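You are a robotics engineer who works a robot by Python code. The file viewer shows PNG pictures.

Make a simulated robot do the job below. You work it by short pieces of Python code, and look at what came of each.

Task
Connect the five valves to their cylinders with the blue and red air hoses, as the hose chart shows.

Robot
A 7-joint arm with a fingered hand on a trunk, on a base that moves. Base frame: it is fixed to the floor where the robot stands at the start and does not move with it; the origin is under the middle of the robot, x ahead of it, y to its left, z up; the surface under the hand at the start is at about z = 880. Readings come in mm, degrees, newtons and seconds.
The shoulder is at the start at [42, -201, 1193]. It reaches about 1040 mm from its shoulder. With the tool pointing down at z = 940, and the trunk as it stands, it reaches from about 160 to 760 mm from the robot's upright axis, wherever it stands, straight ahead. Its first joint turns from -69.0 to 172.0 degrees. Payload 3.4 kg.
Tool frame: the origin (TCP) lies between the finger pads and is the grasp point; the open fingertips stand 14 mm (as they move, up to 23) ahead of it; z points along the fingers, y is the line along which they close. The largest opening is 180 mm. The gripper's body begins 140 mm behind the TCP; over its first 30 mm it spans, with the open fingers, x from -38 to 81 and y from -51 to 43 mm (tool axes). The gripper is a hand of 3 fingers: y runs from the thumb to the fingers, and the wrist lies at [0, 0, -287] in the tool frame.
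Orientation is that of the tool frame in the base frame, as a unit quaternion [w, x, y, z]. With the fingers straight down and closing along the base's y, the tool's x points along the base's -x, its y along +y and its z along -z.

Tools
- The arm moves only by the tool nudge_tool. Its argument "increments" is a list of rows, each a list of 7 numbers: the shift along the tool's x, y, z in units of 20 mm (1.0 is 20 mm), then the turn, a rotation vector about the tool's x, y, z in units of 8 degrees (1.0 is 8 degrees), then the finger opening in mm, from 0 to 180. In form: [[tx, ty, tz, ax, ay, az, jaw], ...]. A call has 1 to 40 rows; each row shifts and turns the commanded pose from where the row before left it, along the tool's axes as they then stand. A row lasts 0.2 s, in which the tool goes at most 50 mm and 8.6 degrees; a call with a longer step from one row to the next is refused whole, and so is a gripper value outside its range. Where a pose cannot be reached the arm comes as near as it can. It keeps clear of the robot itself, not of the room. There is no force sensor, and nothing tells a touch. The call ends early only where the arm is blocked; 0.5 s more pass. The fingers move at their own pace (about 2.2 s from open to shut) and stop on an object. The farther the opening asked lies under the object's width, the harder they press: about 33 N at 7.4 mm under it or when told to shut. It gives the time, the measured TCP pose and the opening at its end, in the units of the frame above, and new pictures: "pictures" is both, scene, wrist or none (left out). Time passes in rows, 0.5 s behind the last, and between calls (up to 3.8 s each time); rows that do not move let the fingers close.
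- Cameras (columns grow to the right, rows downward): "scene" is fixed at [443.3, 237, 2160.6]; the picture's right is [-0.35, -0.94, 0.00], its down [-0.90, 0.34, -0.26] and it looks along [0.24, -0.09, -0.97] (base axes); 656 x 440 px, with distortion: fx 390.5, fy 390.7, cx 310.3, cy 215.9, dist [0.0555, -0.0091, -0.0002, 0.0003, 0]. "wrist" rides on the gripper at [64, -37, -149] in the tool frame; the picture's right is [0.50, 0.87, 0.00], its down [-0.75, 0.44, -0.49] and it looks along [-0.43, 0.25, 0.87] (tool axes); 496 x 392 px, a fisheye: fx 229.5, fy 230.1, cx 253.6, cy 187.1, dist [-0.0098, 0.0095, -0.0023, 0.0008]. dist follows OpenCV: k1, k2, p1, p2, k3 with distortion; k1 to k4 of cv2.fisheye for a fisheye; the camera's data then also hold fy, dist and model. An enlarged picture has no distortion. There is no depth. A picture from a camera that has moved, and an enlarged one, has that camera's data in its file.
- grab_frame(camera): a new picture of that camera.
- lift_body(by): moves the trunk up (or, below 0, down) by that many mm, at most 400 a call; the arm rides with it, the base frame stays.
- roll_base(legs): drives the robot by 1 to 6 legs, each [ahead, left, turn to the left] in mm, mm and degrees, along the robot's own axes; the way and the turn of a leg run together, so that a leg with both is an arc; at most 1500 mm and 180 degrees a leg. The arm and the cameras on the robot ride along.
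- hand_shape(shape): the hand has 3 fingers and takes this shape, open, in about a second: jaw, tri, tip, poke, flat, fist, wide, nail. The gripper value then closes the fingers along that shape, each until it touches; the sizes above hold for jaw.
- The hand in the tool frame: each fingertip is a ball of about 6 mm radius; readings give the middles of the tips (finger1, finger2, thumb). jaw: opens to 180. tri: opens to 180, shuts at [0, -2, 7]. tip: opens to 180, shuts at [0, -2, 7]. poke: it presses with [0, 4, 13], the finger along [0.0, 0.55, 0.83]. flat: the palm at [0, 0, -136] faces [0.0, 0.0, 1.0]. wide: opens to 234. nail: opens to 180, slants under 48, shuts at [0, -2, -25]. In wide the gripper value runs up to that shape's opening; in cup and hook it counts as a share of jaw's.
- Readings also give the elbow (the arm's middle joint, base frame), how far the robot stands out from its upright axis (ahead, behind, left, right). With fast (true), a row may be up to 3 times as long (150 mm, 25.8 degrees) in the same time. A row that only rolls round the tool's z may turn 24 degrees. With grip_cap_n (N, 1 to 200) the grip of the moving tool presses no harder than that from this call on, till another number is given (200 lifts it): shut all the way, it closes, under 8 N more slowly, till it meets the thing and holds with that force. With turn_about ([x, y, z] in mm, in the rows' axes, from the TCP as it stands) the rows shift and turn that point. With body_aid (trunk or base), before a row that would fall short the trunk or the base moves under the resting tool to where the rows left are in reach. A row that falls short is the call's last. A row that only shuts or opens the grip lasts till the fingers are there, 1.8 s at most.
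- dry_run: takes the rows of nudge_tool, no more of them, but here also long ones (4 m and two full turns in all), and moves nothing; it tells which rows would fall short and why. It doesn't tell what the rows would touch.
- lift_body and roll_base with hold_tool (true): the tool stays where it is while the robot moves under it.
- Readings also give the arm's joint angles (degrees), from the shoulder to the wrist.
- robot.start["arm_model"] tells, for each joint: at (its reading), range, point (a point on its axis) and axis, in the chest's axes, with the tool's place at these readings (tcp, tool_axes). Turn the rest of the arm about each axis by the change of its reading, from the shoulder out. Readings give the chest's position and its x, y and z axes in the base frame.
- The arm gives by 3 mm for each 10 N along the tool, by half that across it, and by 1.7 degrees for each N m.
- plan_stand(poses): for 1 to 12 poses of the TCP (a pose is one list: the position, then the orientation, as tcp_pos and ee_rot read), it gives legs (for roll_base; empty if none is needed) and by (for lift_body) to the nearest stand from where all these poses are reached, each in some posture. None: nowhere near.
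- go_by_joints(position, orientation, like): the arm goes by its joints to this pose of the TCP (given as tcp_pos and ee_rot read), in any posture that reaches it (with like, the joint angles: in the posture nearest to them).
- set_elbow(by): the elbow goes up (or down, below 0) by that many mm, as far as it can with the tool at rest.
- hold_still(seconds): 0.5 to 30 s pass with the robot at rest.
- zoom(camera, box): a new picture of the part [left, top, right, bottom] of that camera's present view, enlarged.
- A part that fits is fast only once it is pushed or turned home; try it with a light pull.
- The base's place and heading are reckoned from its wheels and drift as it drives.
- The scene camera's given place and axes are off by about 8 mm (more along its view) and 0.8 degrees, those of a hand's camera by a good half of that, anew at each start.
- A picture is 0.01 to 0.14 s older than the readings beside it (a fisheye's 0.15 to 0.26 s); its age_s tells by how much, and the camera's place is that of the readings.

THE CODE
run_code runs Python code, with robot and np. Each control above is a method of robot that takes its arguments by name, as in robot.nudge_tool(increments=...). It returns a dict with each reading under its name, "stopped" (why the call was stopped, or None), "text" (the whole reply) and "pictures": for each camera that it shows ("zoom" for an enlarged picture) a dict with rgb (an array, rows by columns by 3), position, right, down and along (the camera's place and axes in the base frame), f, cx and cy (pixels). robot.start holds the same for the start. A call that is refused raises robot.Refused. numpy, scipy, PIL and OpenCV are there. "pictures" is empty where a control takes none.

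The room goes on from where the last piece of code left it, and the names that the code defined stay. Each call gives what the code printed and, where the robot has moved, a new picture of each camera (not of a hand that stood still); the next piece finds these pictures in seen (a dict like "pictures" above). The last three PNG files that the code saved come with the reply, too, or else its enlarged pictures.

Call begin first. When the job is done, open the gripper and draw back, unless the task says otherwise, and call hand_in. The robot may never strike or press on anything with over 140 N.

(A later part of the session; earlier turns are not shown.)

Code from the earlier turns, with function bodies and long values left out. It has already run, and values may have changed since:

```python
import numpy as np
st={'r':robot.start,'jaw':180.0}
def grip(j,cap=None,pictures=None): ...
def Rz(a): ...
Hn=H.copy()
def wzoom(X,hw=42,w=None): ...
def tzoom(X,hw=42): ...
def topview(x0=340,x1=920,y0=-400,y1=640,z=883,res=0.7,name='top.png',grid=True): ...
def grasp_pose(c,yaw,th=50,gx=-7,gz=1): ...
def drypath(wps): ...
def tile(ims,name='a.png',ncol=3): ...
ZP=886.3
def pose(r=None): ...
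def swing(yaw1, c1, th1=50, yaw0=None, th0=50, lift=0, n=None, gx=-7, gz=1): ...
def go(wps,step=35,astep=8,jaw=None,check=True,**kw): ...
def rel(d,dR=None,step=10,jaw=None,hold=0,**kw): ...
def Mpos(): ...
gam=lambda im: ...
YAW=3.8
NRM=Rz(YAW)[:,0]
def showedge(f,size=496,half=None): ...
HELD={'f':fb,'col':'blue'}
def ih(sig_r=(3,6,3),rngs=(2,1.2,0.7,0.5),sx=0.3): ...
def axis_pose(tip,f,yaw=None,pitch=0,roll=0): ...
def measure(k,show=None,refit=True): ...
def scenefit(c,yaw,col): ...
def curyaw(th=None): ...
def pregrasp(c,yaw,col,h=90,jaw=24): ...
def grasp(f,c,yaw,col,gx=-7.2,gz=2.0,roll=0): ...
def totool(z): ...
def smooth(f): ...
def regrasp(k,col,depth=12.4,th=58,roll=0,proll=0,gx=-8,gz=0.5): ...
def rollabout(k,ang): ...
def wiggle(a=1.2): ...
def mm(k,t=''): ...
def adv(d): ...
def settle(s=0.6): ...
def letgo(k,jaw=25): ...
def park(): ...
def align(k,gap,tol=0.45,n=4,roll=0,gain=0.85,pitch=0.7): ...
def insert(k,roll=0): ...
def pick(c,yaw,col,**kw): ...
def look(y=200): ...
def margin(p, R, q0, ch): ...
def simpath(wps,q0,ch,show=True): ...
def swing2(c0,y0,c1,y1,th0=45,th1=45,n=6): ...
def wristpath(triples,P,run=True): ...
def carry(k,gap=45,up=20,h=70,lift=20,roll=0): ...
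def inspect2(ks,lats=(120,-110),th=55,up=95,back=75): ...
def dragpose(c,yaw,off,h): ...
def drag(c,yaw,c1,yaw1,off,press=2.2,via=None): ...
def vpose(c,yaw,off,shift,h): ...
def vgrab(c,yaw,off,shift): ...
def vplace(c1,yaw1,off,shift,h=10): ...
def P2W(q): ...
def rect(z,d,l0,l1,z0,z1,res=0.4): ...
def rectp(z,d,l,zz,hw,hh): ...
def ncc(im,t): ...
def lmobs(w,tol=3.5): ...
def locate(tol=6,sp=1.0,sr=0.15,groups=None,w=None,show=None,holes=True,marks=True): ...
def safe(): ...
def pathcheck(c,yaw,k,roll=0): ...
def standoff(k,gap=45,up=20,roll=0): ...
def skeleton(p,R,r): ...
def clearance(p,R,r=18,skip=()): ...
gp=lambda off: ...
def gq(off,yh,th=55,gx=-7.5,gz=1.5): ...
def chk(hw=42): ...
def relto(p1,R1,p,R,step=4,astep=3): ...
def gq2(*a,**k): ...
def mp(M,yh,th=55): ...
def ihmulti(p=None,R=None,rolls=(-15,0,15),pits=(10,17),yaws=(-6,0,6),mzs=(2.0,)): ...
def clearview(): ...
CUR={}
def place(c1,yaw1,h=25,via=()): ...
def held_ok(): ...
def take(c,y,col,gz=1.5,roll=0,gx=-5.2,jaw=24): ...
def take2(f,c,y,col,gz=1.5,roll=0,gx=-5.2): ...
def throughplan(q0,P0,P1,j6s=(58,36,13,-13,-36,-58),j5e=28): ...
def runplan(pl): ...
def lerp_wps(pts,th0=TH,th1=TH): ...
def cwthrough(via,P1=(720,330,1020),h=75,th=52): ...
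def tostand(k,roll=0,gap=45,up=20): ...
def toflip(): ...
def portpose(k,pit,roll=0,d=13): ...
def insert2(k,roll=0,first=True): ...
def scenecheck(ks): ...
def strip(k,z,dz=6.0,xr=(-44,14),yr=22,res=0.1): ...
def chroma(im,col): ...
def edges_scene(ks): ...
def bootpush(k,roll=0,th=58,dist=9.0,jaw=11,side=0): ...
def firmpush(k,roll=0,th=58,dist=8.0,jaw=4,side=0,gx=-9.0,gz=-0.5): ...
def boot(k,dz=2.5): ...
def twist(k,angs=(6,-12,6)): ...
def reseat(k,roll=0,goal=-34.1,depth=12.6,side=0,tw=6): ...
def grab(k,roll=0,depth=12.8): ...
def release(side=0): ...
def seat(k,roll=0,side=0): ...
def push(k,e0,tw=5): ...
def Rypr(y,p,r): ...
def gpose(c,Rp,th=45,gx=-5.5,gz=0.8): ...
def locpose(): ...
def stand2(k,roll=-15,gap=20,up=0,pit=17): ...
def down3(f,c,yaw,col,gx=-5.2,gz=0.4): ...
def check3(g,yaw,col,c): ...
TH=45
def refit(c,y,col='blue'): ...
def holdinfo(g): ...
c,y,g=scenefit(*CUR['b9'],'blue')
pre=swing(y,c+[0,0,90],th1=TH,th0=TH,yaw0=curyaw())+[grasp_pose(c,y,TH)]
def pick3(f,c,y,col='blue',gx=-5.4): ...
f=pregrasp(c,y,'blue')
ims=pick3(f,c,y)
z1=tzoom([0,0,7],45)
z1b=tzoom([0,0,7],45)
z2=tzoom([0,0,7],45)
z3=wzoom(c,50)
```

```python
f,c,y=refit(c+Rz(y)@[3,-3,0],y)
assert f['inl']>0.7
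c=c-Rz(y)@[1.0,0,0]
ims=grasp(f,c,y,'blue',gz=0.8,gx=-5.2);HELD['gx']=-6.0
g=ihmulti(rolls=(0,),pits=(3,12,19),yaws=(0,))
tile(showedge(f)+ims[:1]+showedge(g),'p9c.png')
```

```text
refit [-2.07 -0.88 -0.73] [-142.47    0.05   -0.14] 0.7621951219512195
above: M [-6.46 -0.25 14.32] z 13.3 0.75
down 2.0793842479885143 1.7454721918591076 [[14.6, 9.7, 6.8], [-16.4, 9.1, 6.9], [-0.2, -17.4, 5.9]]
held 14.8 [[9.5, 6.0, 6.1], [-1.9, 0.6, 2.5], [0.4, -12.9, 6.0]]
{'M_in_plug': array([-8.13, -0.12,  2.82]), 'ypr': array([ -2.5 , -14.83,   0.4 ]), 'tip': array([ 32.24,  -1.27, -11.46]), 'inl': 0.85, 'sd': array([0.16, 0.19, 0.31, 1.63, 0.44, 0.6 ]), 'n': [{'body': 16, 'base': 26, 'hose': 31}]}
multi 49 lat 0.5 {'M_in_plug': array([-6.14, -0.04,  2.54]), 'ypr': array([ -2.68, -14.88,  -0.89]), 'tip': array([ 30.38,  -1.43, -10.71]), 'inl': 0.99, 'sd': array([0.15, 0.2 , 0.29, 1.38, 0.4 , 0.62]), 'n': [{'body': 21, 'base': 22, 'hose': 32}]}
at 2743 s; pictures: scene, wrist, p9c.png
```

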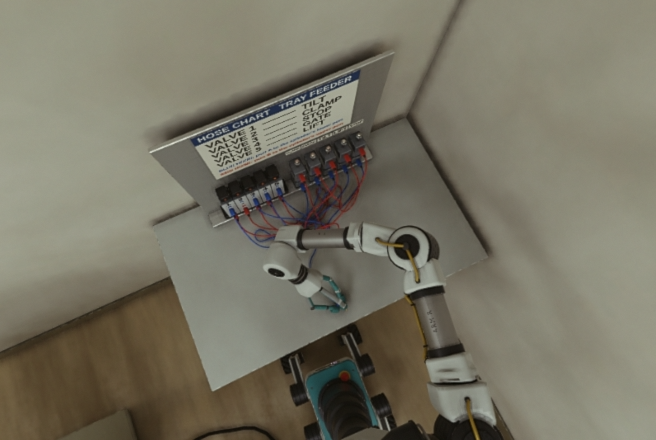

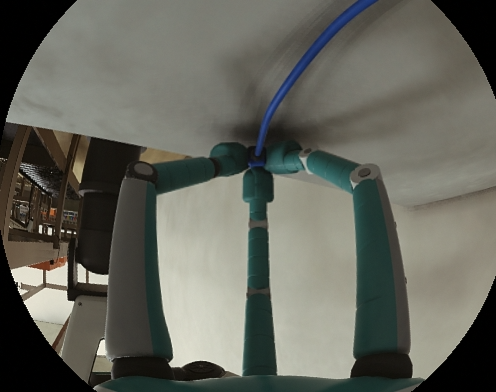

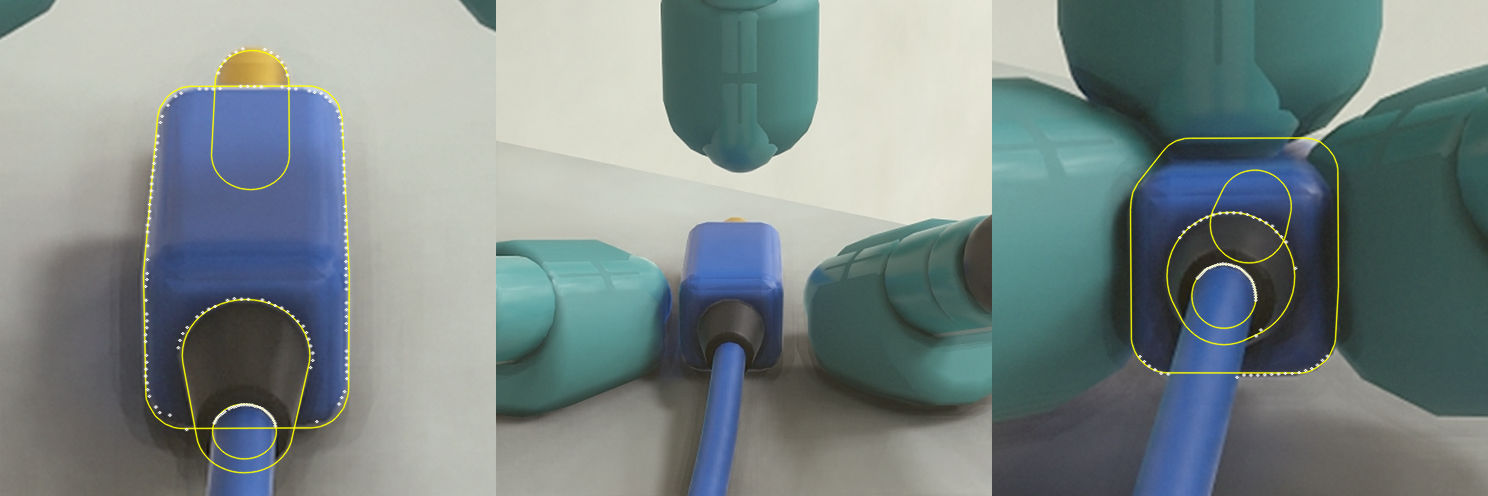

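```python
via=[([475,200,906],-175),([505,290,906],-210),([548,380,906],-240)]
go(lerp_wps([(c+[0,0,15],y)]+via,45,45),step=18,astep=6);st['yaw']=-240;r=settle(0.5);print(r['fingertips'],held_ok(),r['elbow'])
g=ih();print(holdinfo(g),g['inl'])
if held_ok():
    go(lerp_wps([via[-1],([595,460,904],-258)],45,45),step=14,astep=6);st['yaw']=-258;r=settle(0.6);print(r['fingertips'],held_ok())
z1=tzoom([0,0,7],45)
a,b=Mpos();z=0.6*a[2]+0.4*b[2];rel([0,0,ZP+4.5-z],step=5);settle(0.5);grip(26,cap=40);settle(0.5);rel([0,0,15],step=5);rel([0,0,60],step=15);r=settle(0.5)
print(r['joint angles'],r['elbow'])
tile([gam(z1['rgb'][::-1,::-1])],'p9d.png')
```

```text
[[8.3, 6.1, 6.1], [-2.9, 0.9, 5.5], [-0.4, -12.5, 5.3]] True [484.4, -91.0, 1235.0]
(array([-5.98, -0.31,  1.58]), array([ -3.71, -14.29,   2.  ])) 0.8813559322033898
[[8.2, 7.0, 6.2], [-2.9, 0.9, 5.5], [0.5, -11.6, 4.9]] True
[89.5, 19.4, -112.7, 83.4, -43.7, 37.9, 52.6] [499.8, -55.0, 1279.3]
at 2757 s; pictures: scene, wrist, p9d.png
```

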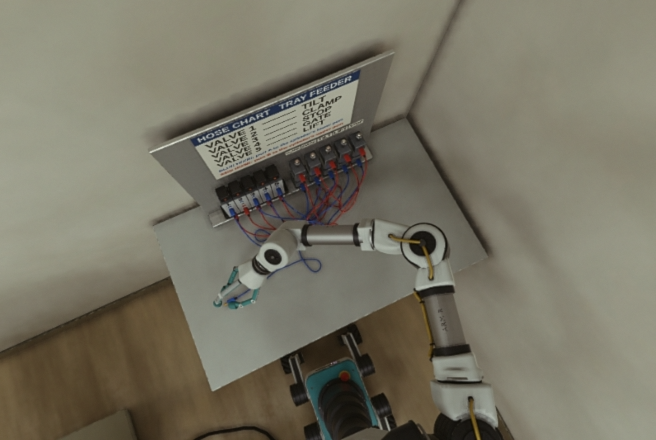

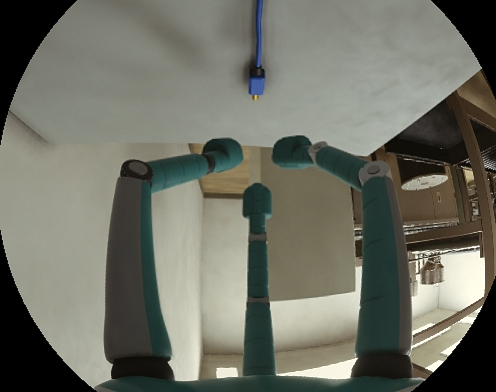

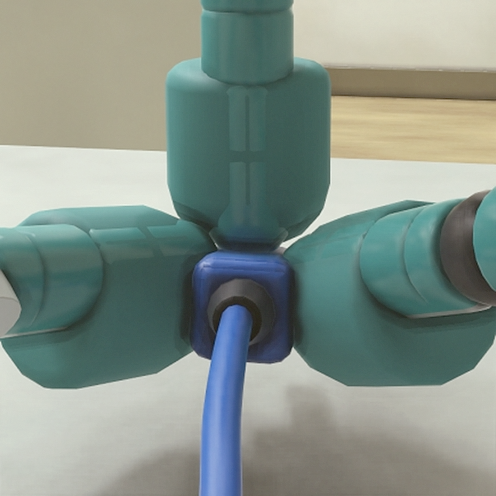

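```python
cwthrough([([615,280,1030],-237)],P1=(710,320,1075),h=40)
print(st['yaw'],st['r']['joint angles'])
go(swing(YAW,[790,-70,1120],th1=50,th0=50,yaw0=st['yaw'],lift=20),step=28);st['yaw']=YAW;r=settle(0.8);print(r['elbow'])
im=topview(450,900,-50,560,res=0.55,name='top12.png')
c,y,g=scenefit([595,460],102,'blue');CUR['b9']=(c,y)
```

```text
[  88.   41. -109.   83.  -23.   58.   23.] M [ 634.  282. 1038.] ypr [106.  15.   0.] elbow [ 439. -191. 1262.] wrist [ 705.   42. 1192.]
[  87.   49. -112.   97.  -13.   36.   21.] M [ 650.  290. 1045.] ypr [90. 22.  0.] elbow [ 406. -230. 1258.] wrist [ 648.   23. 1169.]
[  86.   53. -113.  110.   -3.   13.   15.] M [ 665.  297. 1052.] ypr [75. 24.  0.] elbow [ 387. -248. 1256.] wrist [ 593.   35. 1165.]
[  87.   52. -112.  121.    7.  -13.   12.] M [ 680.  305. 1060.] ypr [60. 21.  0.] elbow [ 391. -244. 1260.] wrist [ 548.   75. 1188.]
[  89.   46. -109.  127.   17.  -36.   13.] M [ 695.  312. 1067.] ypr [48. 15.  0.] elbow [ 418. -218. 1269.] wrist [ 526.  128. 1223.]
[  91.   37. -105.  128.   27.  -58.   20.] M [ 710.  319. 1075.] ypr [33.  8.  0.] elbow [ 457. -168. 1280.] wrist [ 517.  192. 1257.]
  -> [85.9, 41.7, -106.0, 83.0, -25.6, 58.4, 24.5] [-15.8, 8.7, 7.3]
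  -> [84.7, 49.1, -109.2, 96.6, -15.9, 36.3, 22.4] [-15.8, 8.7, 7.3]
  -> [86.7, 52.7, -113.4, 110.5, -3.3, 12.5, 15.1] [-15.8, 8.7, 7.3]
  -> [87.0, 51.9, -112.1, 121.8, 7.0, -13.4, 12.1] [-15.8, 8.7, 7.3]
  -> [89.9, 46.3, -109.7, 127.6, 17.2, -36.3, 13.9] [-15.8, 8.7, 7.3]
  -> [91.2, 37.4, -104.9, 128.2, 27.1, -58.1, 20.4] [-15.8, 8.7, 7.3]
33.11015767846358 [91.2, 37.4, -104.9, 128.2, 27.1, -58.1, 20.4]
[282.8, -308.9, 1308.4]
scene fit [597.91 457.37 886.3 ] 99.5 0.9 150
at 2774 s; pictures: scene, wrist, top12.png
```

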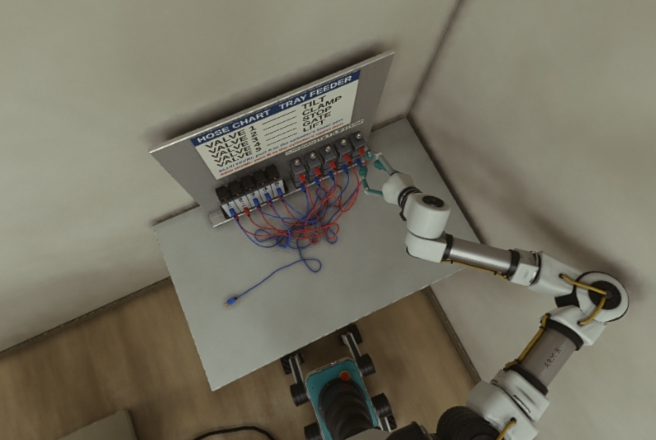

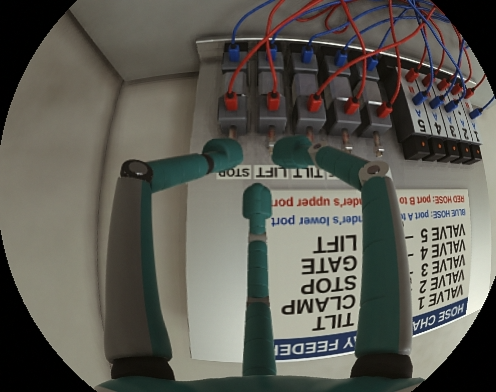

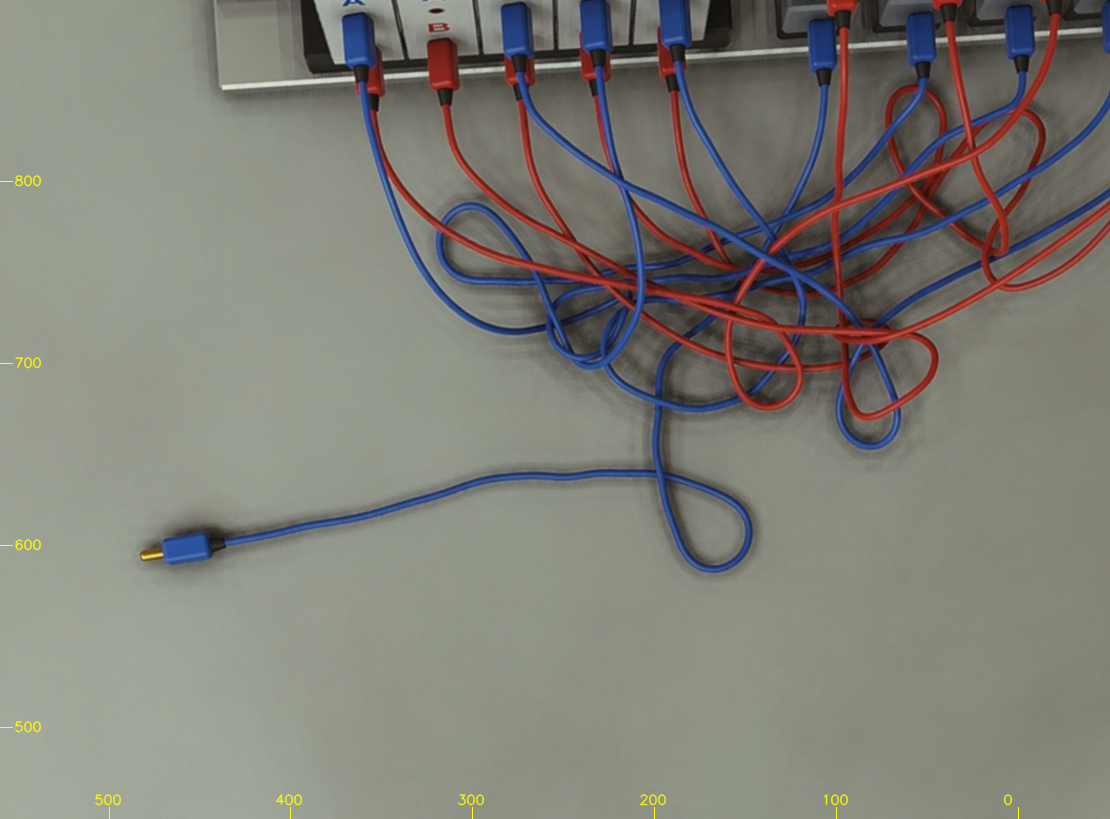

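```python
for ro in (-30,-22,-15,0,15):
    out=[]
    for gap in (5,-5,-14):
        p,R=stand2(1,roll=ro,gap=gap,pit=14);out.append((clearance(p,R,13)[:2],clearance(p,R,18)[:2]))
    print(ro,[(a[0],float(a[1]),b[0],float(b[1])) for a,b in out])
go(swing(40,[690,330,1090],th1=48,th0=50,yaw0=YAW,lift=10),step=28,jaw=24);st['yaw']=40
f=pregrasp(c,y,'blue');print(st['r']['elbow']);assert f['inl']>0.6
h,m=down3(f,c,y,'blue',gx=-5.2,gz=0.2)
z2=tzoom([0,0,7],45)
tile(showedge(f)+showedge(h)+[gam(z2['rgb'][::-1,::-1])],'p9e.png')
```

```text
-30 [('1A', 15.8, '3A', 14.8), ('1A', 10.9, '1A', 10.6), ('1A', 6.6, '1A', 6.0)]
-22 [('1A', 14.5, '1A', 13.5), ('1A', 9.2, '1A', 8.5), ('1A', 4.4, '1A', 4.1)]
-15 [('1A', 13.9, '1A', 12.3), ('1A', 8.1, '1A', 6.6), ('1A', 2.8, '1A', 1.9)]
0 [('1A', 14.2, '1A', 11.3), ('1A', 8.4, '1A', 5.3), ('1A', 3.1, '1A', 0.1)]
15 [('3A', 14.4, '3A', 12.2), ('3A', 9.5, '3A', 7.3), ('3A', 5.3, '3A', 2.7)]
wrist fit [ 0.29 -0.29 -0.88] [-0.24  0.23 -0.04] 0.77 [{'body': 111, 'pin': 12, 'base': 26, 'hose': 29}] [85.7, 21.2, -104.7, 102.0, 103.9, -32.9, -91.5]
[497.4, -68.5, 1256.6]
above: M [-5.43 -0.26 14.11] z 13.1 0.77
down: M [-4.97 -1.62  2.99] Mpos z 2.4451012334537836 1.945854765350191 ypr plug [-0.26 -0.02  0.15] hand [-0.12  0.1   0.04] 0.87 [[16.0, 10.1, 6.3], [-15.8, 8.7, 7.3], [-0.5, -17.7, 6.8]]
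at 2789 s; pictures: scene, wrist, p9e.png
```

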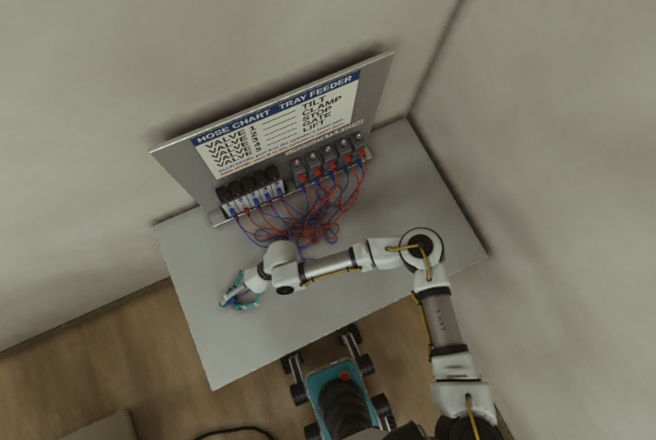

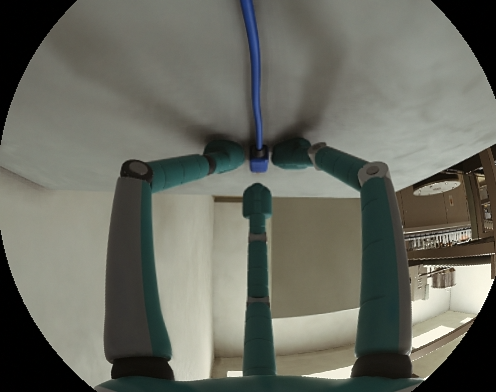

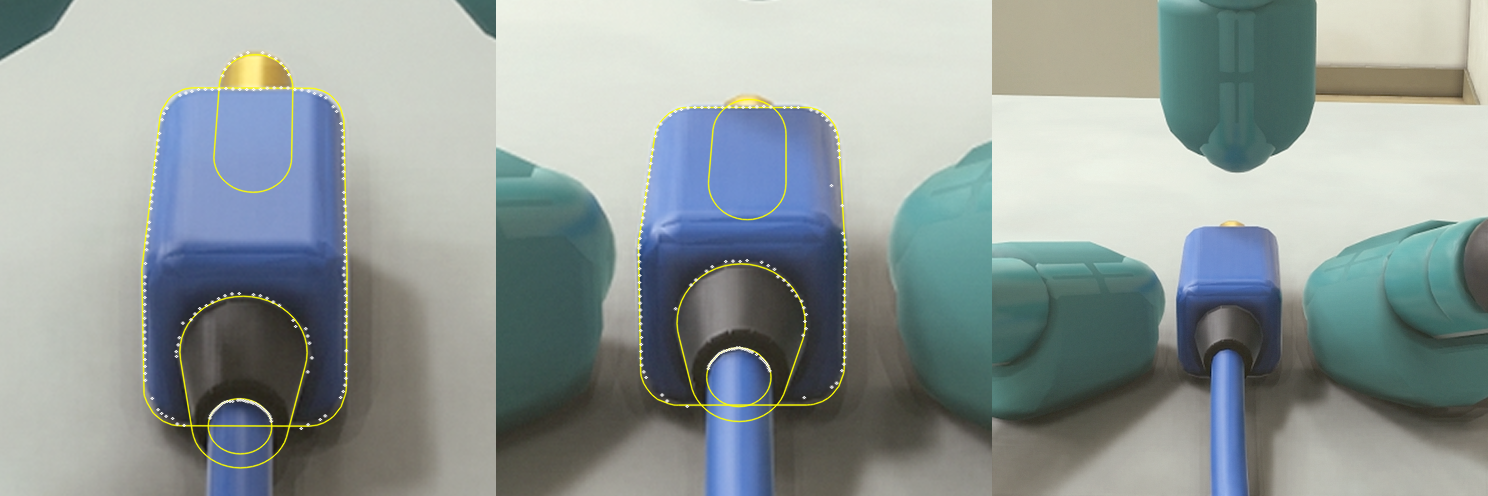

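```python
rel(Rz(y)@[-0.3,0.7,0]+[0,0,-1.3],step=2);r=settle(0.5);print(r['fingertips'])
grip(11,cap=40);r=settle(0.5);print(r['fingertips'])
rel([0,0,13],step=4);r=settle(0.6);print('held',r['grip_width'],r['fingertips'])
HELD.update(col='blue',gx=-5.5,hist=[])
g=ihmulti(rolls=(0,),pits=(3,12,19),yaws=(0,))
tile(showedge(g),'p9f.png')
wA=[grasp_pose([625,455,908],85,45,-6,2),grasp_pose([665,435,915],65,45,-6,2),grasp_pose([700,410,935],48,48,-6,2)]
wB=[grasp_pose([730,365,985],28,52,-6,2),grasp_pose([755,325,1005],10,55,-6,2),stand2(1,roll=-20,gap=35,up=8,pit=13),stand2(1,roll=-20,gap=14,pit=13)]
print(drypath(wA+wB))
```

```text
[[16.0, 10.1, 6.3], [-15.8, 8.7, 7.3], [-0.5, -17.7, 6.8]]
[[6.2, 10.2, 5.5], [-3.8, 2.1, 1.8], [0.0, -8.8, 3.8]]
held 15.7 [[13.0, 5.0, 6.9], [0.6, 0.7, 3.1], [-0.1, -10.7, 4.2]]
multi 16 lat -0.8 {'M_in_plug': array([-5.59, -0.07,  1.87]), 'ypr': array([  0.37, -14.88,  -1.1 ]), 'tip': array([30.05,  0.23, -9.92]), 'inl': 0.77, 'sd': array([0.56, 0.62, 0.46, 4.05, 2.88, 2.82]), 'n': [{'body': 3, 'base': 23}]}
every row is in reach
at 2794 s; pictures: scene, wrist, p9f.png
```

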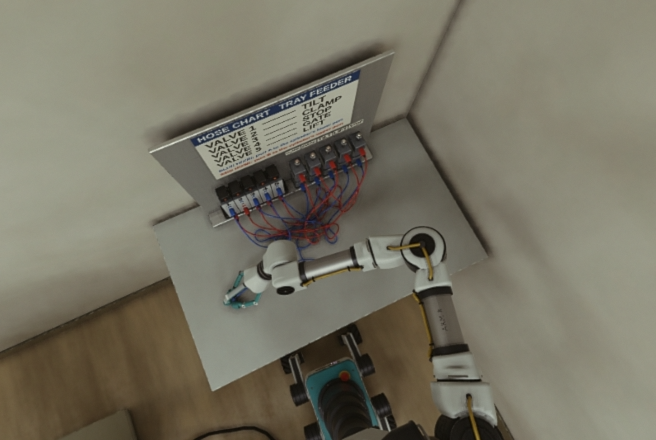

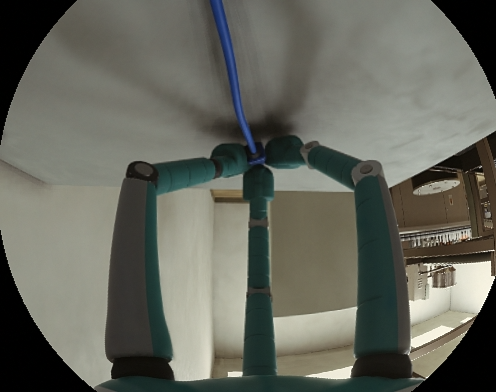

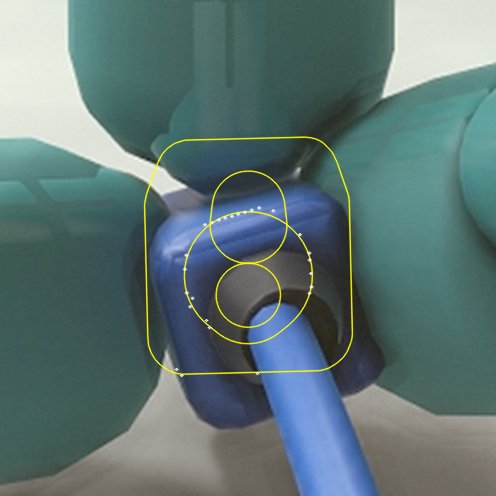

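```python
rel([0,0,-8],step=3);settle(0.5);grip(26,cap=40);settle(0.5);rel([0,0,12],step=5);rel([0,0,22],step=10);settle(0.5)
f,c,y=refit(c,y)
tile(showedge(f),'p9g.png')
```

```text
refit [-0.05  2.58 -0.9 ] [100.31   0.33  -0.01] 0.7777777777777778
at 2802 s; pictures: scene, wrist, p9g.png
```

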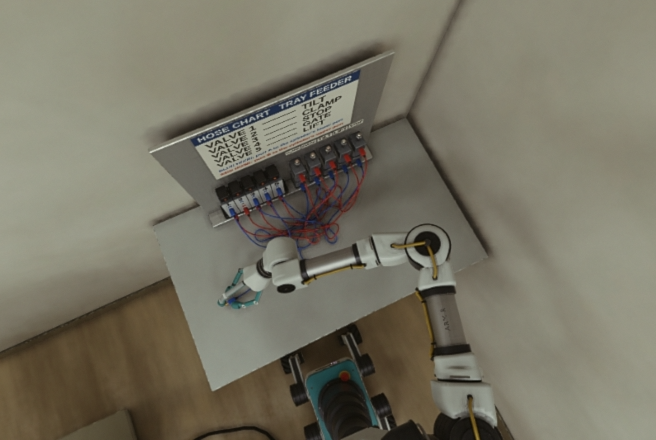

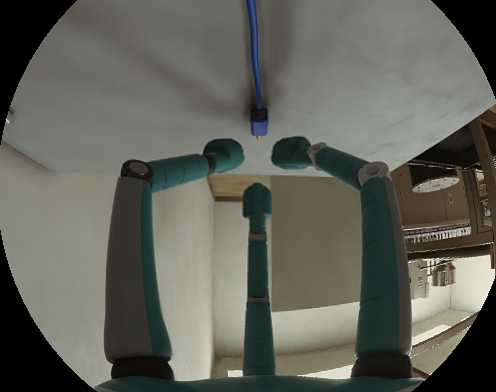

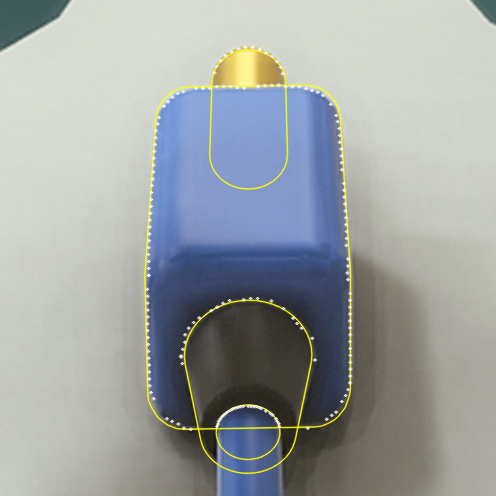

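```python
c=c-Rz(y)@[0.3,0,0]
h,m=down3(f,c,y,'blue',gx=-5.4,gz=0.6)
assert h['inl']>0.6 and abs(m[1])<2.2
grip(20,cap=40);r=settle(0.5);print(r['fingertips'])
rel([0,0,-np.clip(m[2]-1.2,0.3,2.5)],step=2);r=settle(0.5);print(r['fingertips']);za=tzoom([0,0,7],45)
grip(15,cap=40);r=settle(0.5);print(r['fingertips']);zb=tzoom([0,0,7],45)
rel([0,0,12],step=4);r=settle(0.5);print(r['fingertips']);zc=tzoom([0,0,7],45)
grip(11,cap=40);r=settle(0.5);print('held',r['grip_width'],r['fingertips'])
HELD.update(col='blue',gx=-5.5,hist=[])
g=ihmulti(rolls=(0,),pits=(3,12,19),yaws=(0,))
tile([gam(z['rgb'][::-1,::-1]) for z in (za,zb,zc)]+showedge(g),'p9h.png',4)
```

```text
above: M [-5.94 -1.25 13.19] z 12.7 0.73
down: M [-6.53 -0.22  3.37] Mpos z 2.1998336967187697 2.8474433477242655 ypr plug [-0.05  0.06  0.02] hand [ 0.02  0.01 -0.5 ] 0.79 [[16.4, 9.7, 7.0], [-17.0, 9.3, 6.9], [-0.1, -17.4, 6.9]]
[[14.3, 8.4, 6.3], [-14.9, 8.9, 7.4], [0.3, -16.8, 8.1]]
[[14.0, 8.1, 7.1], [-14.9, 8.9, 7.4], [-0.1, -16.0, 6.9]]
[[9.7, 7.7, 6.2], [-5.5, 3.1, 3.9], [-0.3, -11.8, 6.1]]
[[12.6, 5.8, 6.4], [-6.0, 3.8, 4.6], [0.2, -12.2, 6.3]]
held 17.2 [[11.1, 5.5, 5.9], [-1.8, 1.1, 2.7], [0.5, -11.1, 4.8]]
multi 45 lat -0.5 {'M_in_plug': array([-5.45, -0.79,  0.62]), 'ypr': array([  0.41, -16.3 ,  -1.16]), 'tip': array([30.  ,  0.99, -9.44]), 'inl': 0.92, 'sd': array([0.17, 0.19, 0.28, 1.42, 0.42, 0.64]), 'n': [{'body': 15, 'base': 26, 'hose': 32}]}
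at 2812 s; pictures: scene, wrist, p9h.png
```

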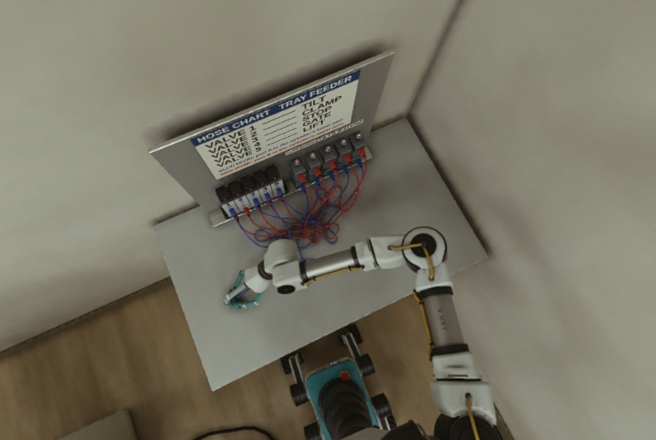

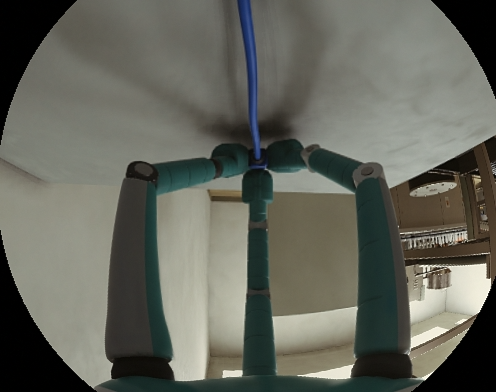

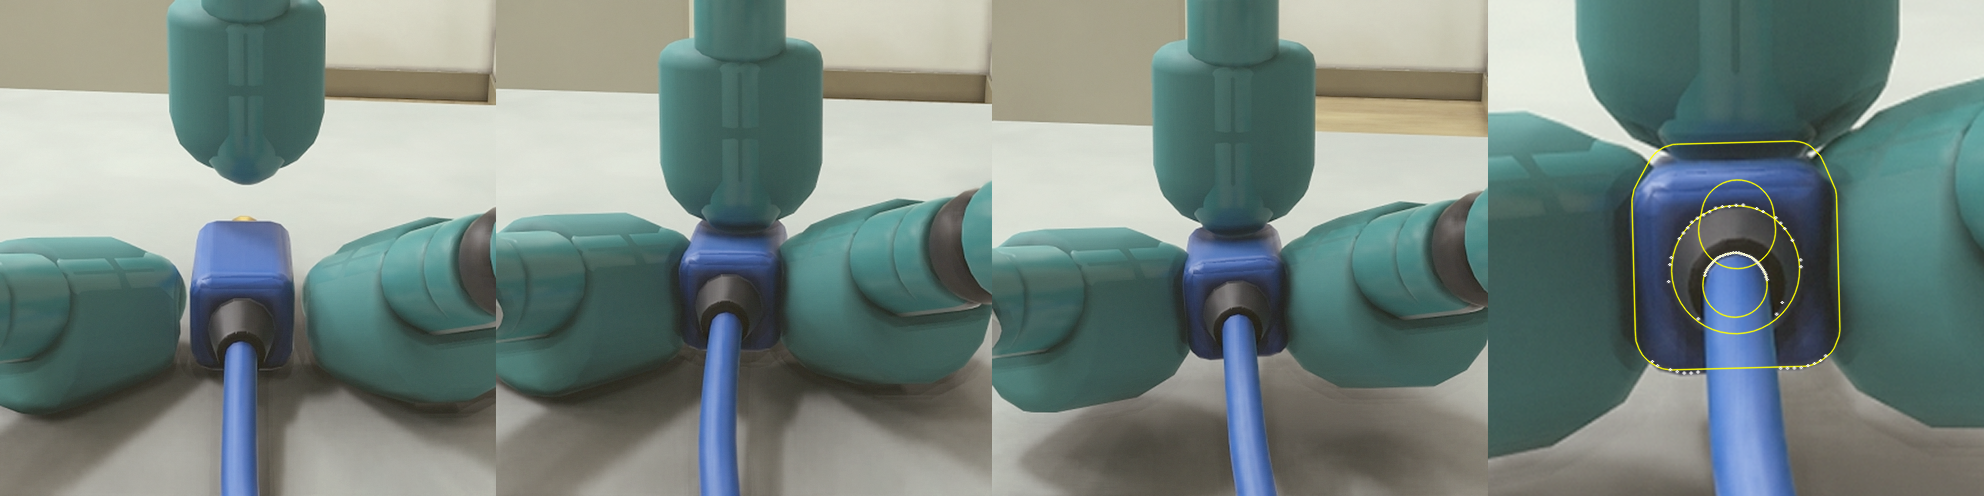

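```python
go(wA,step=16,astep=6);st['yaw']=48;r=settle(0.5)
g=ih();m,a=holdinfo(g);print('mid',m,a,round(g['inl'],2),r['fingertips'])
assert held_ok() and m[2]<2.4
pit=float(np.clip(-a[1],8,20))
go(wB[:2]+[stand2(1,roll=-20,gap=35,up=8,pit=pit),stand2(1,roll=-20,gap=14,pit=pit)],step=16,astep=6);st['yaw']=YAW;r=settle(0.6);print(r['fingertips'],held_ok())
g=ih(rngs=(3,2,1.2,0.7,0.5));m,a=holdinfo(g);print('stand',m,a,round(g['inl'],2),g['n'])
p,R,f,e,a=measure(1)
tile(showedge(f),'in1a.png',4)
```

```text
mid [-5.54 -1.18  0.7 ] [  0.89 -18.52  -1.2 ] 0.91 [[10.2, 6.2, 4.9], [-2.1, 1.5, 4.2], [0.5, -11.1, 4.8]]
[[8.8, 7.3, 7.2], [-2.5, 2.5, 3.8], [-0.2, -9.7, 4.7]] True
stand [-5.32 -2.41  0.77] [ -2.78 -19.16   0.18] 0.91 [{'body': 16, 'base': 37, 'hose': 29}]
  tip [-15.33   0.42   0.29] y/p [-2.66  0.26] | nh (0, 10) rms 0.17 d [-0.27 -0.1   0.16] | inhand [ -3.08 -18.94   0.39] M [-3.81 -2.24  0.63] inl 0.88 [[17, 39, 32], [12, 17, 22]] pin 17
at 2820 s; pictures: scene, wrist, in1a.png
```

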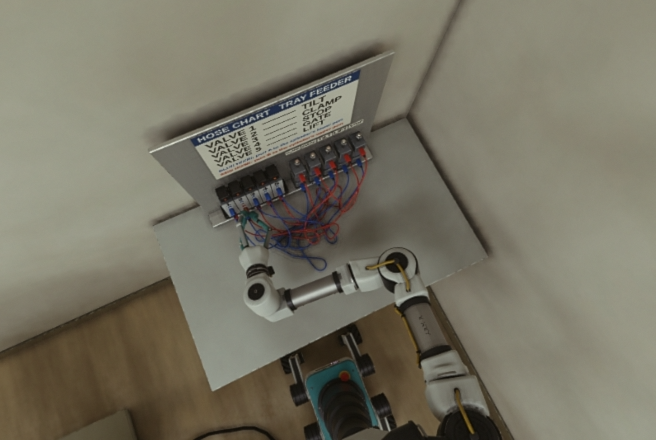

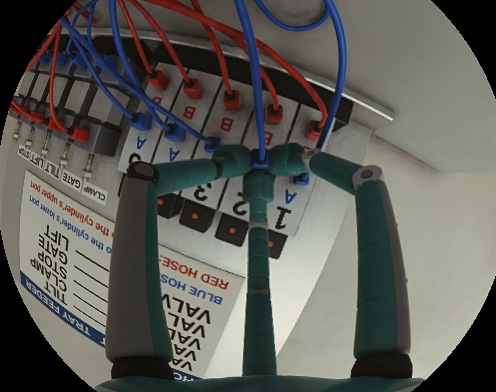

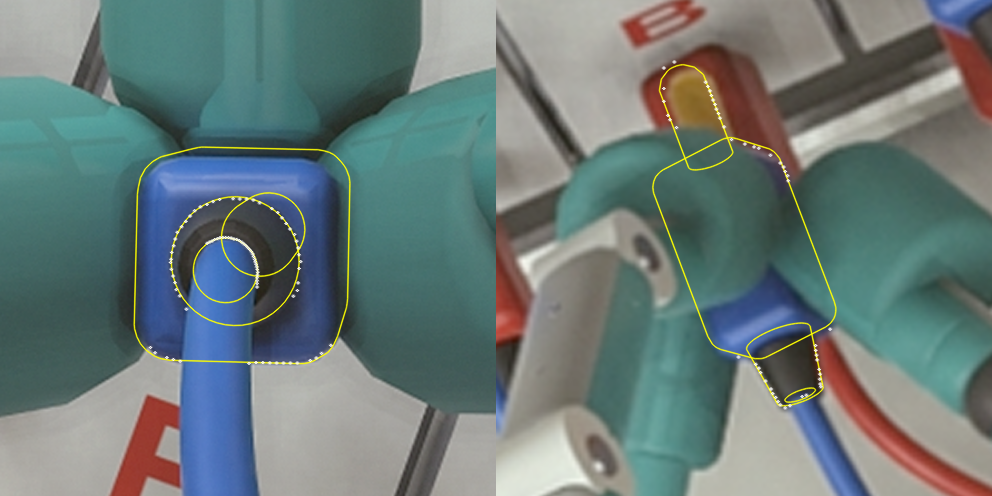

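```python
g=smooth(f)
wps=[]
p0,R0=pose()
for ro in (-10,2,14):
    p1,R1=axis_pose(Hn[1]-15*NRM,g,roll=ro,pitch=0.7);dR=R1@R.T
    wps.append((p0+p1-p,dR@R0))
go(wps,step=10,astep=6);r=settle(0.7);print(r['joint angles'],r['fingertips'])
p,R,f,e,a=measure(1)
z=wzoom(Hn[1]-30*NRM,95)
tile(showedge(f)+[gam(z['rgb'][::-1,::-1])],'in1b.png',4)
```

```text
[60.3, 25.3, -91.0, 103.8, -7.2, -67.2, 41.9] [[9.1, 9.5, 7.6], [-4.4, 3.1, 5.6], [0.1, -12.5, 6.6]]
  tip [-13.69  -0.11   2.41] y/p [-0.5   6.24] | nh (0, 13) rms 0.15 d [ 0.68  0.3  -0.36] | inhand [ -1.91 -13.39   2.85] M [-5.89 -2.13  1.14] inl 0.89 [[19, 29, 30], [23, 11, 21]] pin 11
at 2823 s; pictures: scene, wrist, in1b.png
```

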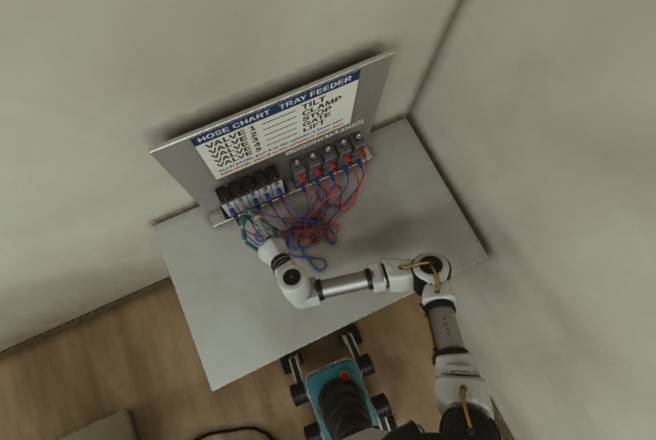

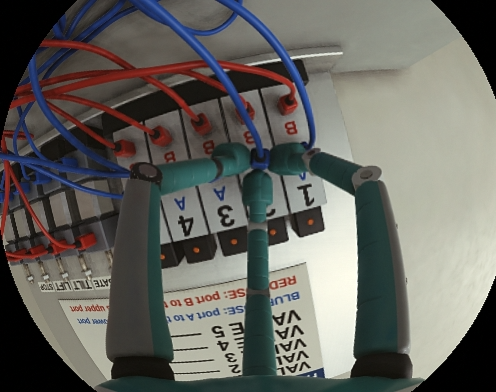

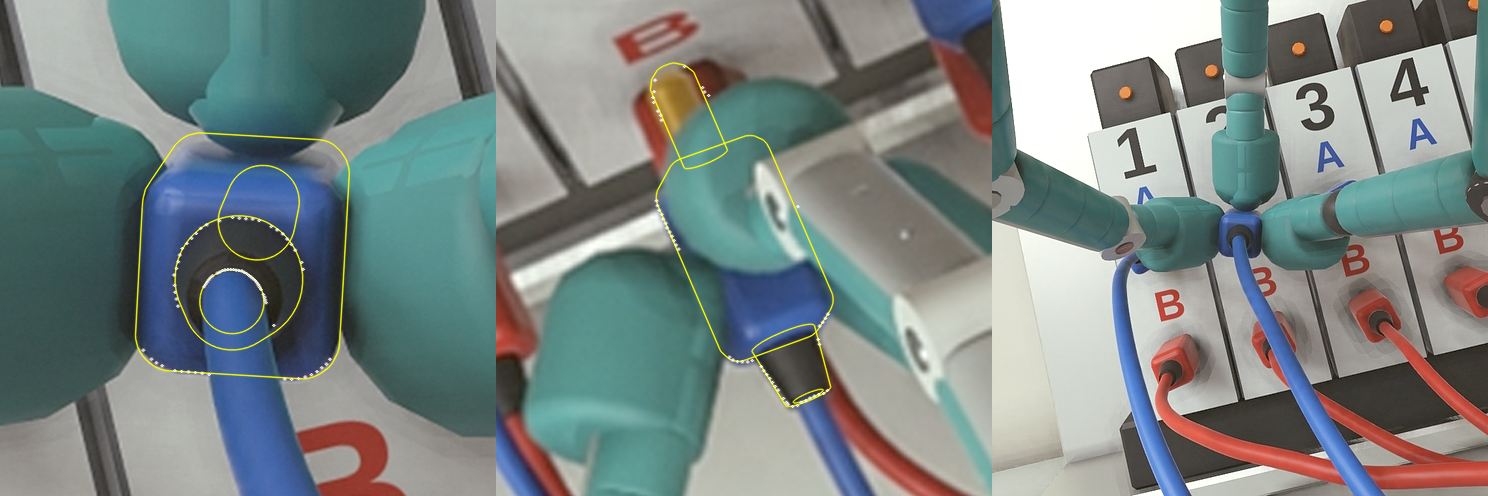

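```python
HELD['hist']=[]
ok,ims=insert2(1,roll=14)
print(ok)
tile(ims,'in1c.png',4)
```

```text
tip [-13.6    0.04   2.36] y/p [-0.28  6.19] | nh (0, 13) rms 0.15 d [ 0.68  0.3  -0.36] | inhand [ -1.7  -13.49   3.11] M [-5.98 -2.14  1.19] inl 0.89 [[18, 34, 31], [19, 10, 26]] pin 10
  tip [-11.49  -0.45   2.39] y/p [-1.38  3.87] | nh (0, 13) rms 0.17 d [-0.19  0.45 -0.09] | inhand [-2.44 -9.96  4.58] M [-6.11 -2.49  0.85] inl 0.87 [[21, 32, 31], [13, 9, 23]] pin 9
  tip [-12.34  -0.58   3.46] y/p [-1.42  6.12] | nh (0, 12) rms 0.16 d [ 0.69  0.63 -0.29] | inhand [-2.16 -6.35  4.42] M [-6.17 -2.61  0.93] inl 0.83 [[19, 25, 30], [15, 4, 22]] pin 4
aligned [-12.14  -0.05   1.29] [-0.53  1.95]
  tip [-12.35  -0.48   3.64] y/p [-1.27  6.34] | nh (0, 12) rms 0.16 d [ 0.69  0.63 -0.29] | inhand [-1.97 -6.17  4.49] M [-6.18 -2.65  0.88] inl 0.85 [[18, 26, 31], [16, 5, 23]] pin 5
  tip [-2.07 -1.17 -2.83] y/p [-1.55  0.9 ] | nh (0, 11) rms 0.25 d [-0.73 -0.98  0.36] | inhand [-3.57 -6.81  4.91] M [-6.74 -1.68  2.68] inl 0.85 [[15, 30, 31], [14, 2, 25]] pin 2
  tip [-4.62  1.08  5.52] y/p [0.6  9.38] | nh (0, 8) rms 0.17 d [-0.49  0.22 -0.2 ] | inhand [-0.7   1.93  1.37] M [-6.2  -2.53  1.24] inl 0.88 [[12, 32, 27], [14, 5, 23]] pin 5
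aligned [-4.19  1.97  1.95] [1.97 3.23]
  tip [-4.82  1.24  5.92] y/p [0.81 9.83] | nh (0, 8) rms 0.17 d [-0.49  0.22 -0.2 ] | inhand [-0.39  2.32  0.08] M [-6.07 -2.64  1.03] inl 0.93 [[11, 31, 29], [13, 3, 21]] pin 3
  tip [-3.9  -0.22 -0.2 ] y/p [-0.05  4.29] | nh (0, 10) rms 0.23 d [ 0.26 -0.51  0.73] | inhand [-2.58 -2.88  3.55] M [-6.43 -2.25  2.03] inl 0.96 [[11, 25, 31], [13, 5, 29]] pin 5
  tip [-3.37 -0.47 -0.91] y/p [-0.89  5.57] | nh (0, 10) rms 0.21 d [ 0.48 -0.99 -0.41] | inhand [-3.01 -1.39  3.11] M [-6.5  -2.15  2.25] inl 0.92 [[14, 25, 31], [15, 5, 24]] pin 5
  tip [-4.89  1.35  2.46] y/p [ 1.47 11.64] | nh (0, 10) rms 0.20 d [ 0.89 -0.56  0.41] | inhand [0.76 3.94 0.88] M [-5.95 -2.11  1.81] inl 0.90 [[10, 25, 31], [13, 2, 24]] pin 2
fine [-4.44  1.96 -0.01]
poor alignment
False
at 2835 s; pictures: scene, wrist, in1c.png
```

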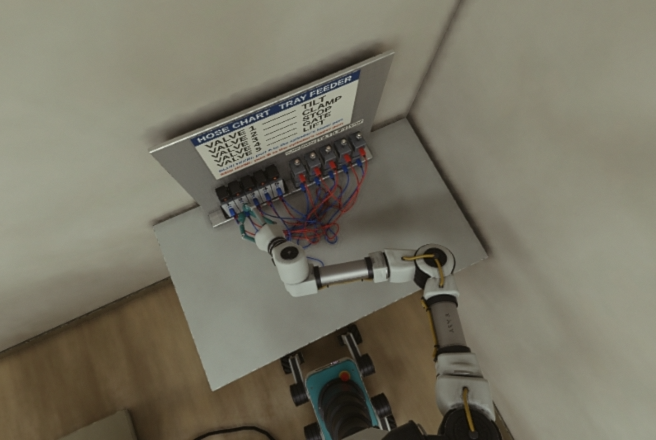

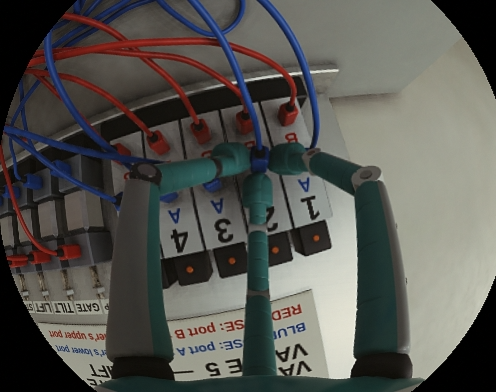

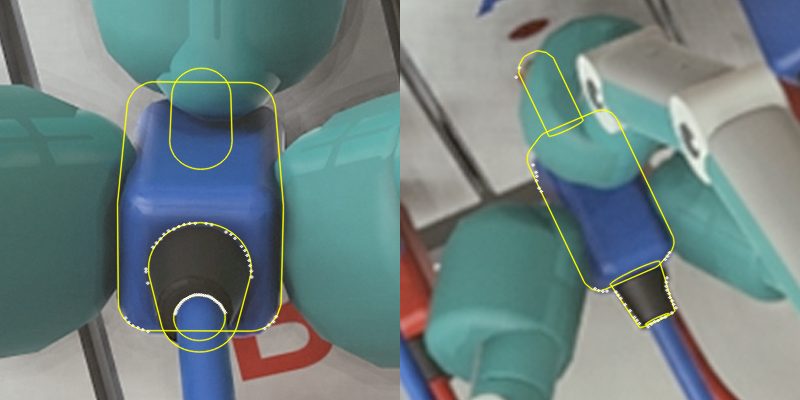

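```python
print(st['r']['fingertips'],st['r']['grip_width'])
rel(-10*NRM+[0,0,4],step=6)
grip(7.8,cap=40);r=settle(0.5);print(r['fingertips'],r['grip_width'])
HELD['hist']=[];HELD['gx']=-6.0
g=ihmulti(rolls=(0,),pits=(0,9,17),yaws=(-2,))
tile(showedge(g),'in1d.png',4)
```

```text
[[10.4, 9.3, 6.0], [-7.2, 3.6, 5.6], [-0.4, -11.6, 6.2]] 11.7
[[8.0, 9.8, 6.8], [-2.4, 1.1, 4.1], [-0.3, -10.4, 5.2]] 11.9
multi 42 lat -1.7 {'M_in_plug': array([-5.88, -2.85,  1.6 ]), 'ypr': array([ -4.3 , -14.02,   2.51]), 'tip': array([30.71,  0.62, -9.16]), 'inl': 0.89, 'sd': array([0.16, 0.19, 0.29, 1.26, 0.43, 0.6 ]), 'n': [{'body': 18, 'base': 25, 'hose': 29}]}
at 2837 s; pictures: scene, wrist, in1d.png
```

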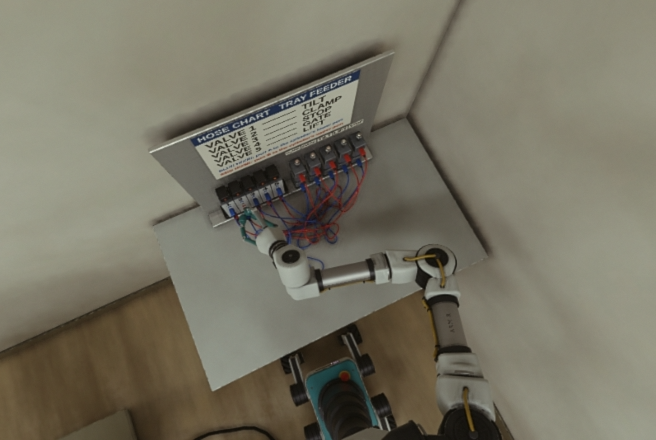

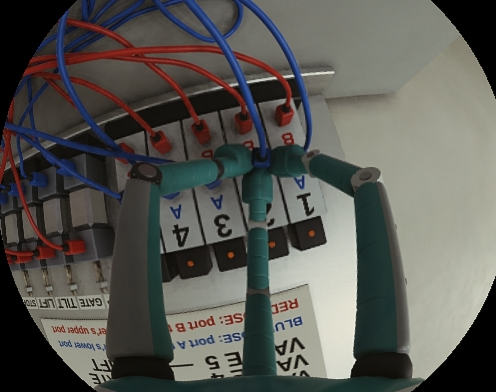

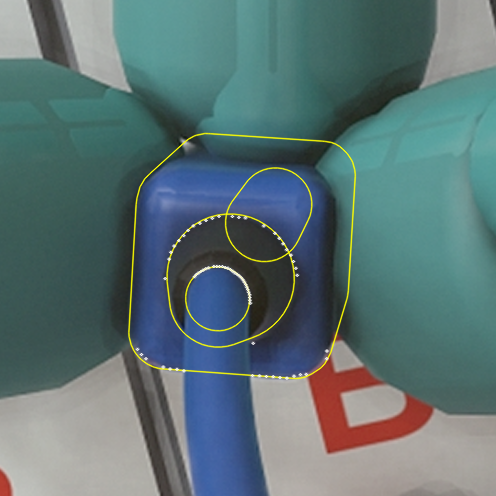

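```python
HELD['hist']=[]
e=align(1,9,n=1,tol=0.8,roll=12)
HELD['hist']=HELD['hist'][-1:]
e=align(1,3,n=2,tol=0.7,roll=12)
ims=showedge(HELD['f'],400);print(st['r']['fingertips'])
ok=False
if np.hypot(e[1],e[2])<1.0:
    ok=push(1,e);ims+=showedge(HELD['f'],400)
print(ok)
tile(ims,'in1e.png',4)
```

```text
tip [-14.01   3.03  -3.3 ] y/p [ 2.03 -6.91] | nh (0, 10) rms 0.17 d [ 0.25 -0.54  0.32] | inhand [ -3.33 -14.19   2.81] M [-6.9  -3.09  1.83] inl 0.90 [[16, 30, 30], [3, 16, 20]] pin 16
  tip [-9.62 -0.96 -0.77] y/p [0.37 1.94] | nh (0, 13) rms 0.17 d [-0.04  0.18  0.63] | inhand [ -2.81 -13.11   6.89] M [-5.45 -1.93  2.34] inl 0.89 [[17, 29, 30], [7, 12, 27]] pin 12
aligned [-9.61 -0.98 -0.85] [0.49 0.71]
  tip [-9.65 -0.94 -0.77] y/p [0.39 1.94] | nh (0, 13) rms 0.17 d [-0.04  0.18  0.63] | inhand [ -2.79 -13.11   7.73] M [-5.42 -1.91  2.38] inl 0.92 [[16, 23, 29], [6, 9, 24]] pin 9
  tip [-3.35 -0.36  1.51] y/p [0.38 3.13] | nh (0, 12) rms 0.23 d [-0.72  1.72 -0.18] | inhand [ -1.91 -10.94   3.18] M [-5.58 -2.16  1.75] inl 0.91 [[17, 34, 29], [4, 2, 27]] pin 2
  tip [-3.27  0.5   0.42] y/p [0.34 2.18] | nh (0, 11) rms 0.18 d [-0.27 -0.99 -1.37] | inhand [ -2.06 -11.84   3.09] M [-5.61 -2.15  1.81] inl 0.88 [[17, 29, 27], [10, 2, 20]] pin 2
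aligned [-3.26  0.41  0.64] [0.37 1.37]
[[8.6, 7.6, 7.1], [-3.0, 2.3, 5.2], [-0.4, -11.6, 5.7]]
  tip [ 5.31 -0.87  0.71] y/p [-1.71  1.47] | nh (0, 10) rms 0.19 d [ 0.03 -0.39  0.97] | inhand [ -4.31 -12.12   2.09] M [-5.39 -1.88  1.99] inl 0.85 [[18, 29, 28], [2, 6, 23]] pin 6
    entered cmd 6.5 M [-26.16  -2.26   1.34]
   rear offset [0.19 0.01]
  tip [14.3  -0.22 -0.28] y/p [-0.43 -1.16] | nh (0, 10) rms 0.19 d [ 0.31 -0.91  0.91] | inhand [ -3.62 -14.99   0.48] M [-4.77 -1.68  2.36] inl 0.90 [[13, 34, 29], [3, 25]] pin 0
    wiggled cmd 18.5 M [-16.44  -2.17   2.25]
  tip [13.81 -0.36  0.33] y/p [-0.76  1.29] | nh (0, 10) rms 0.16 d [ 0.15 -0.26 -0.94] | inhand [ -3.38 -12.71   0.19] M [-5.26 -1.71  2.21] inl 0.91 [[11, 35, 30], [3, 1, 26]] pin 1
    pulled cmd 13.0 M [-17.51  -2.11   1.41]
  tip [15.24 -0.03  0.11] y/p [-0.52  0.23] | nh (0, 10) rms 0.14 d [0.01 0.51 1.21] | inhand [ -3.29 -13.58   1.1 ] M [-4.42 -1.44  2.67] inl 0.88 [[13, 30, 28], [2, 3, 23]] pin 3
    home cmd 20.0 M [-15.21  -1.79   2.23]
boot -33.7
True
at 2859 s; pictures: scene, wrist, in1e.png
```

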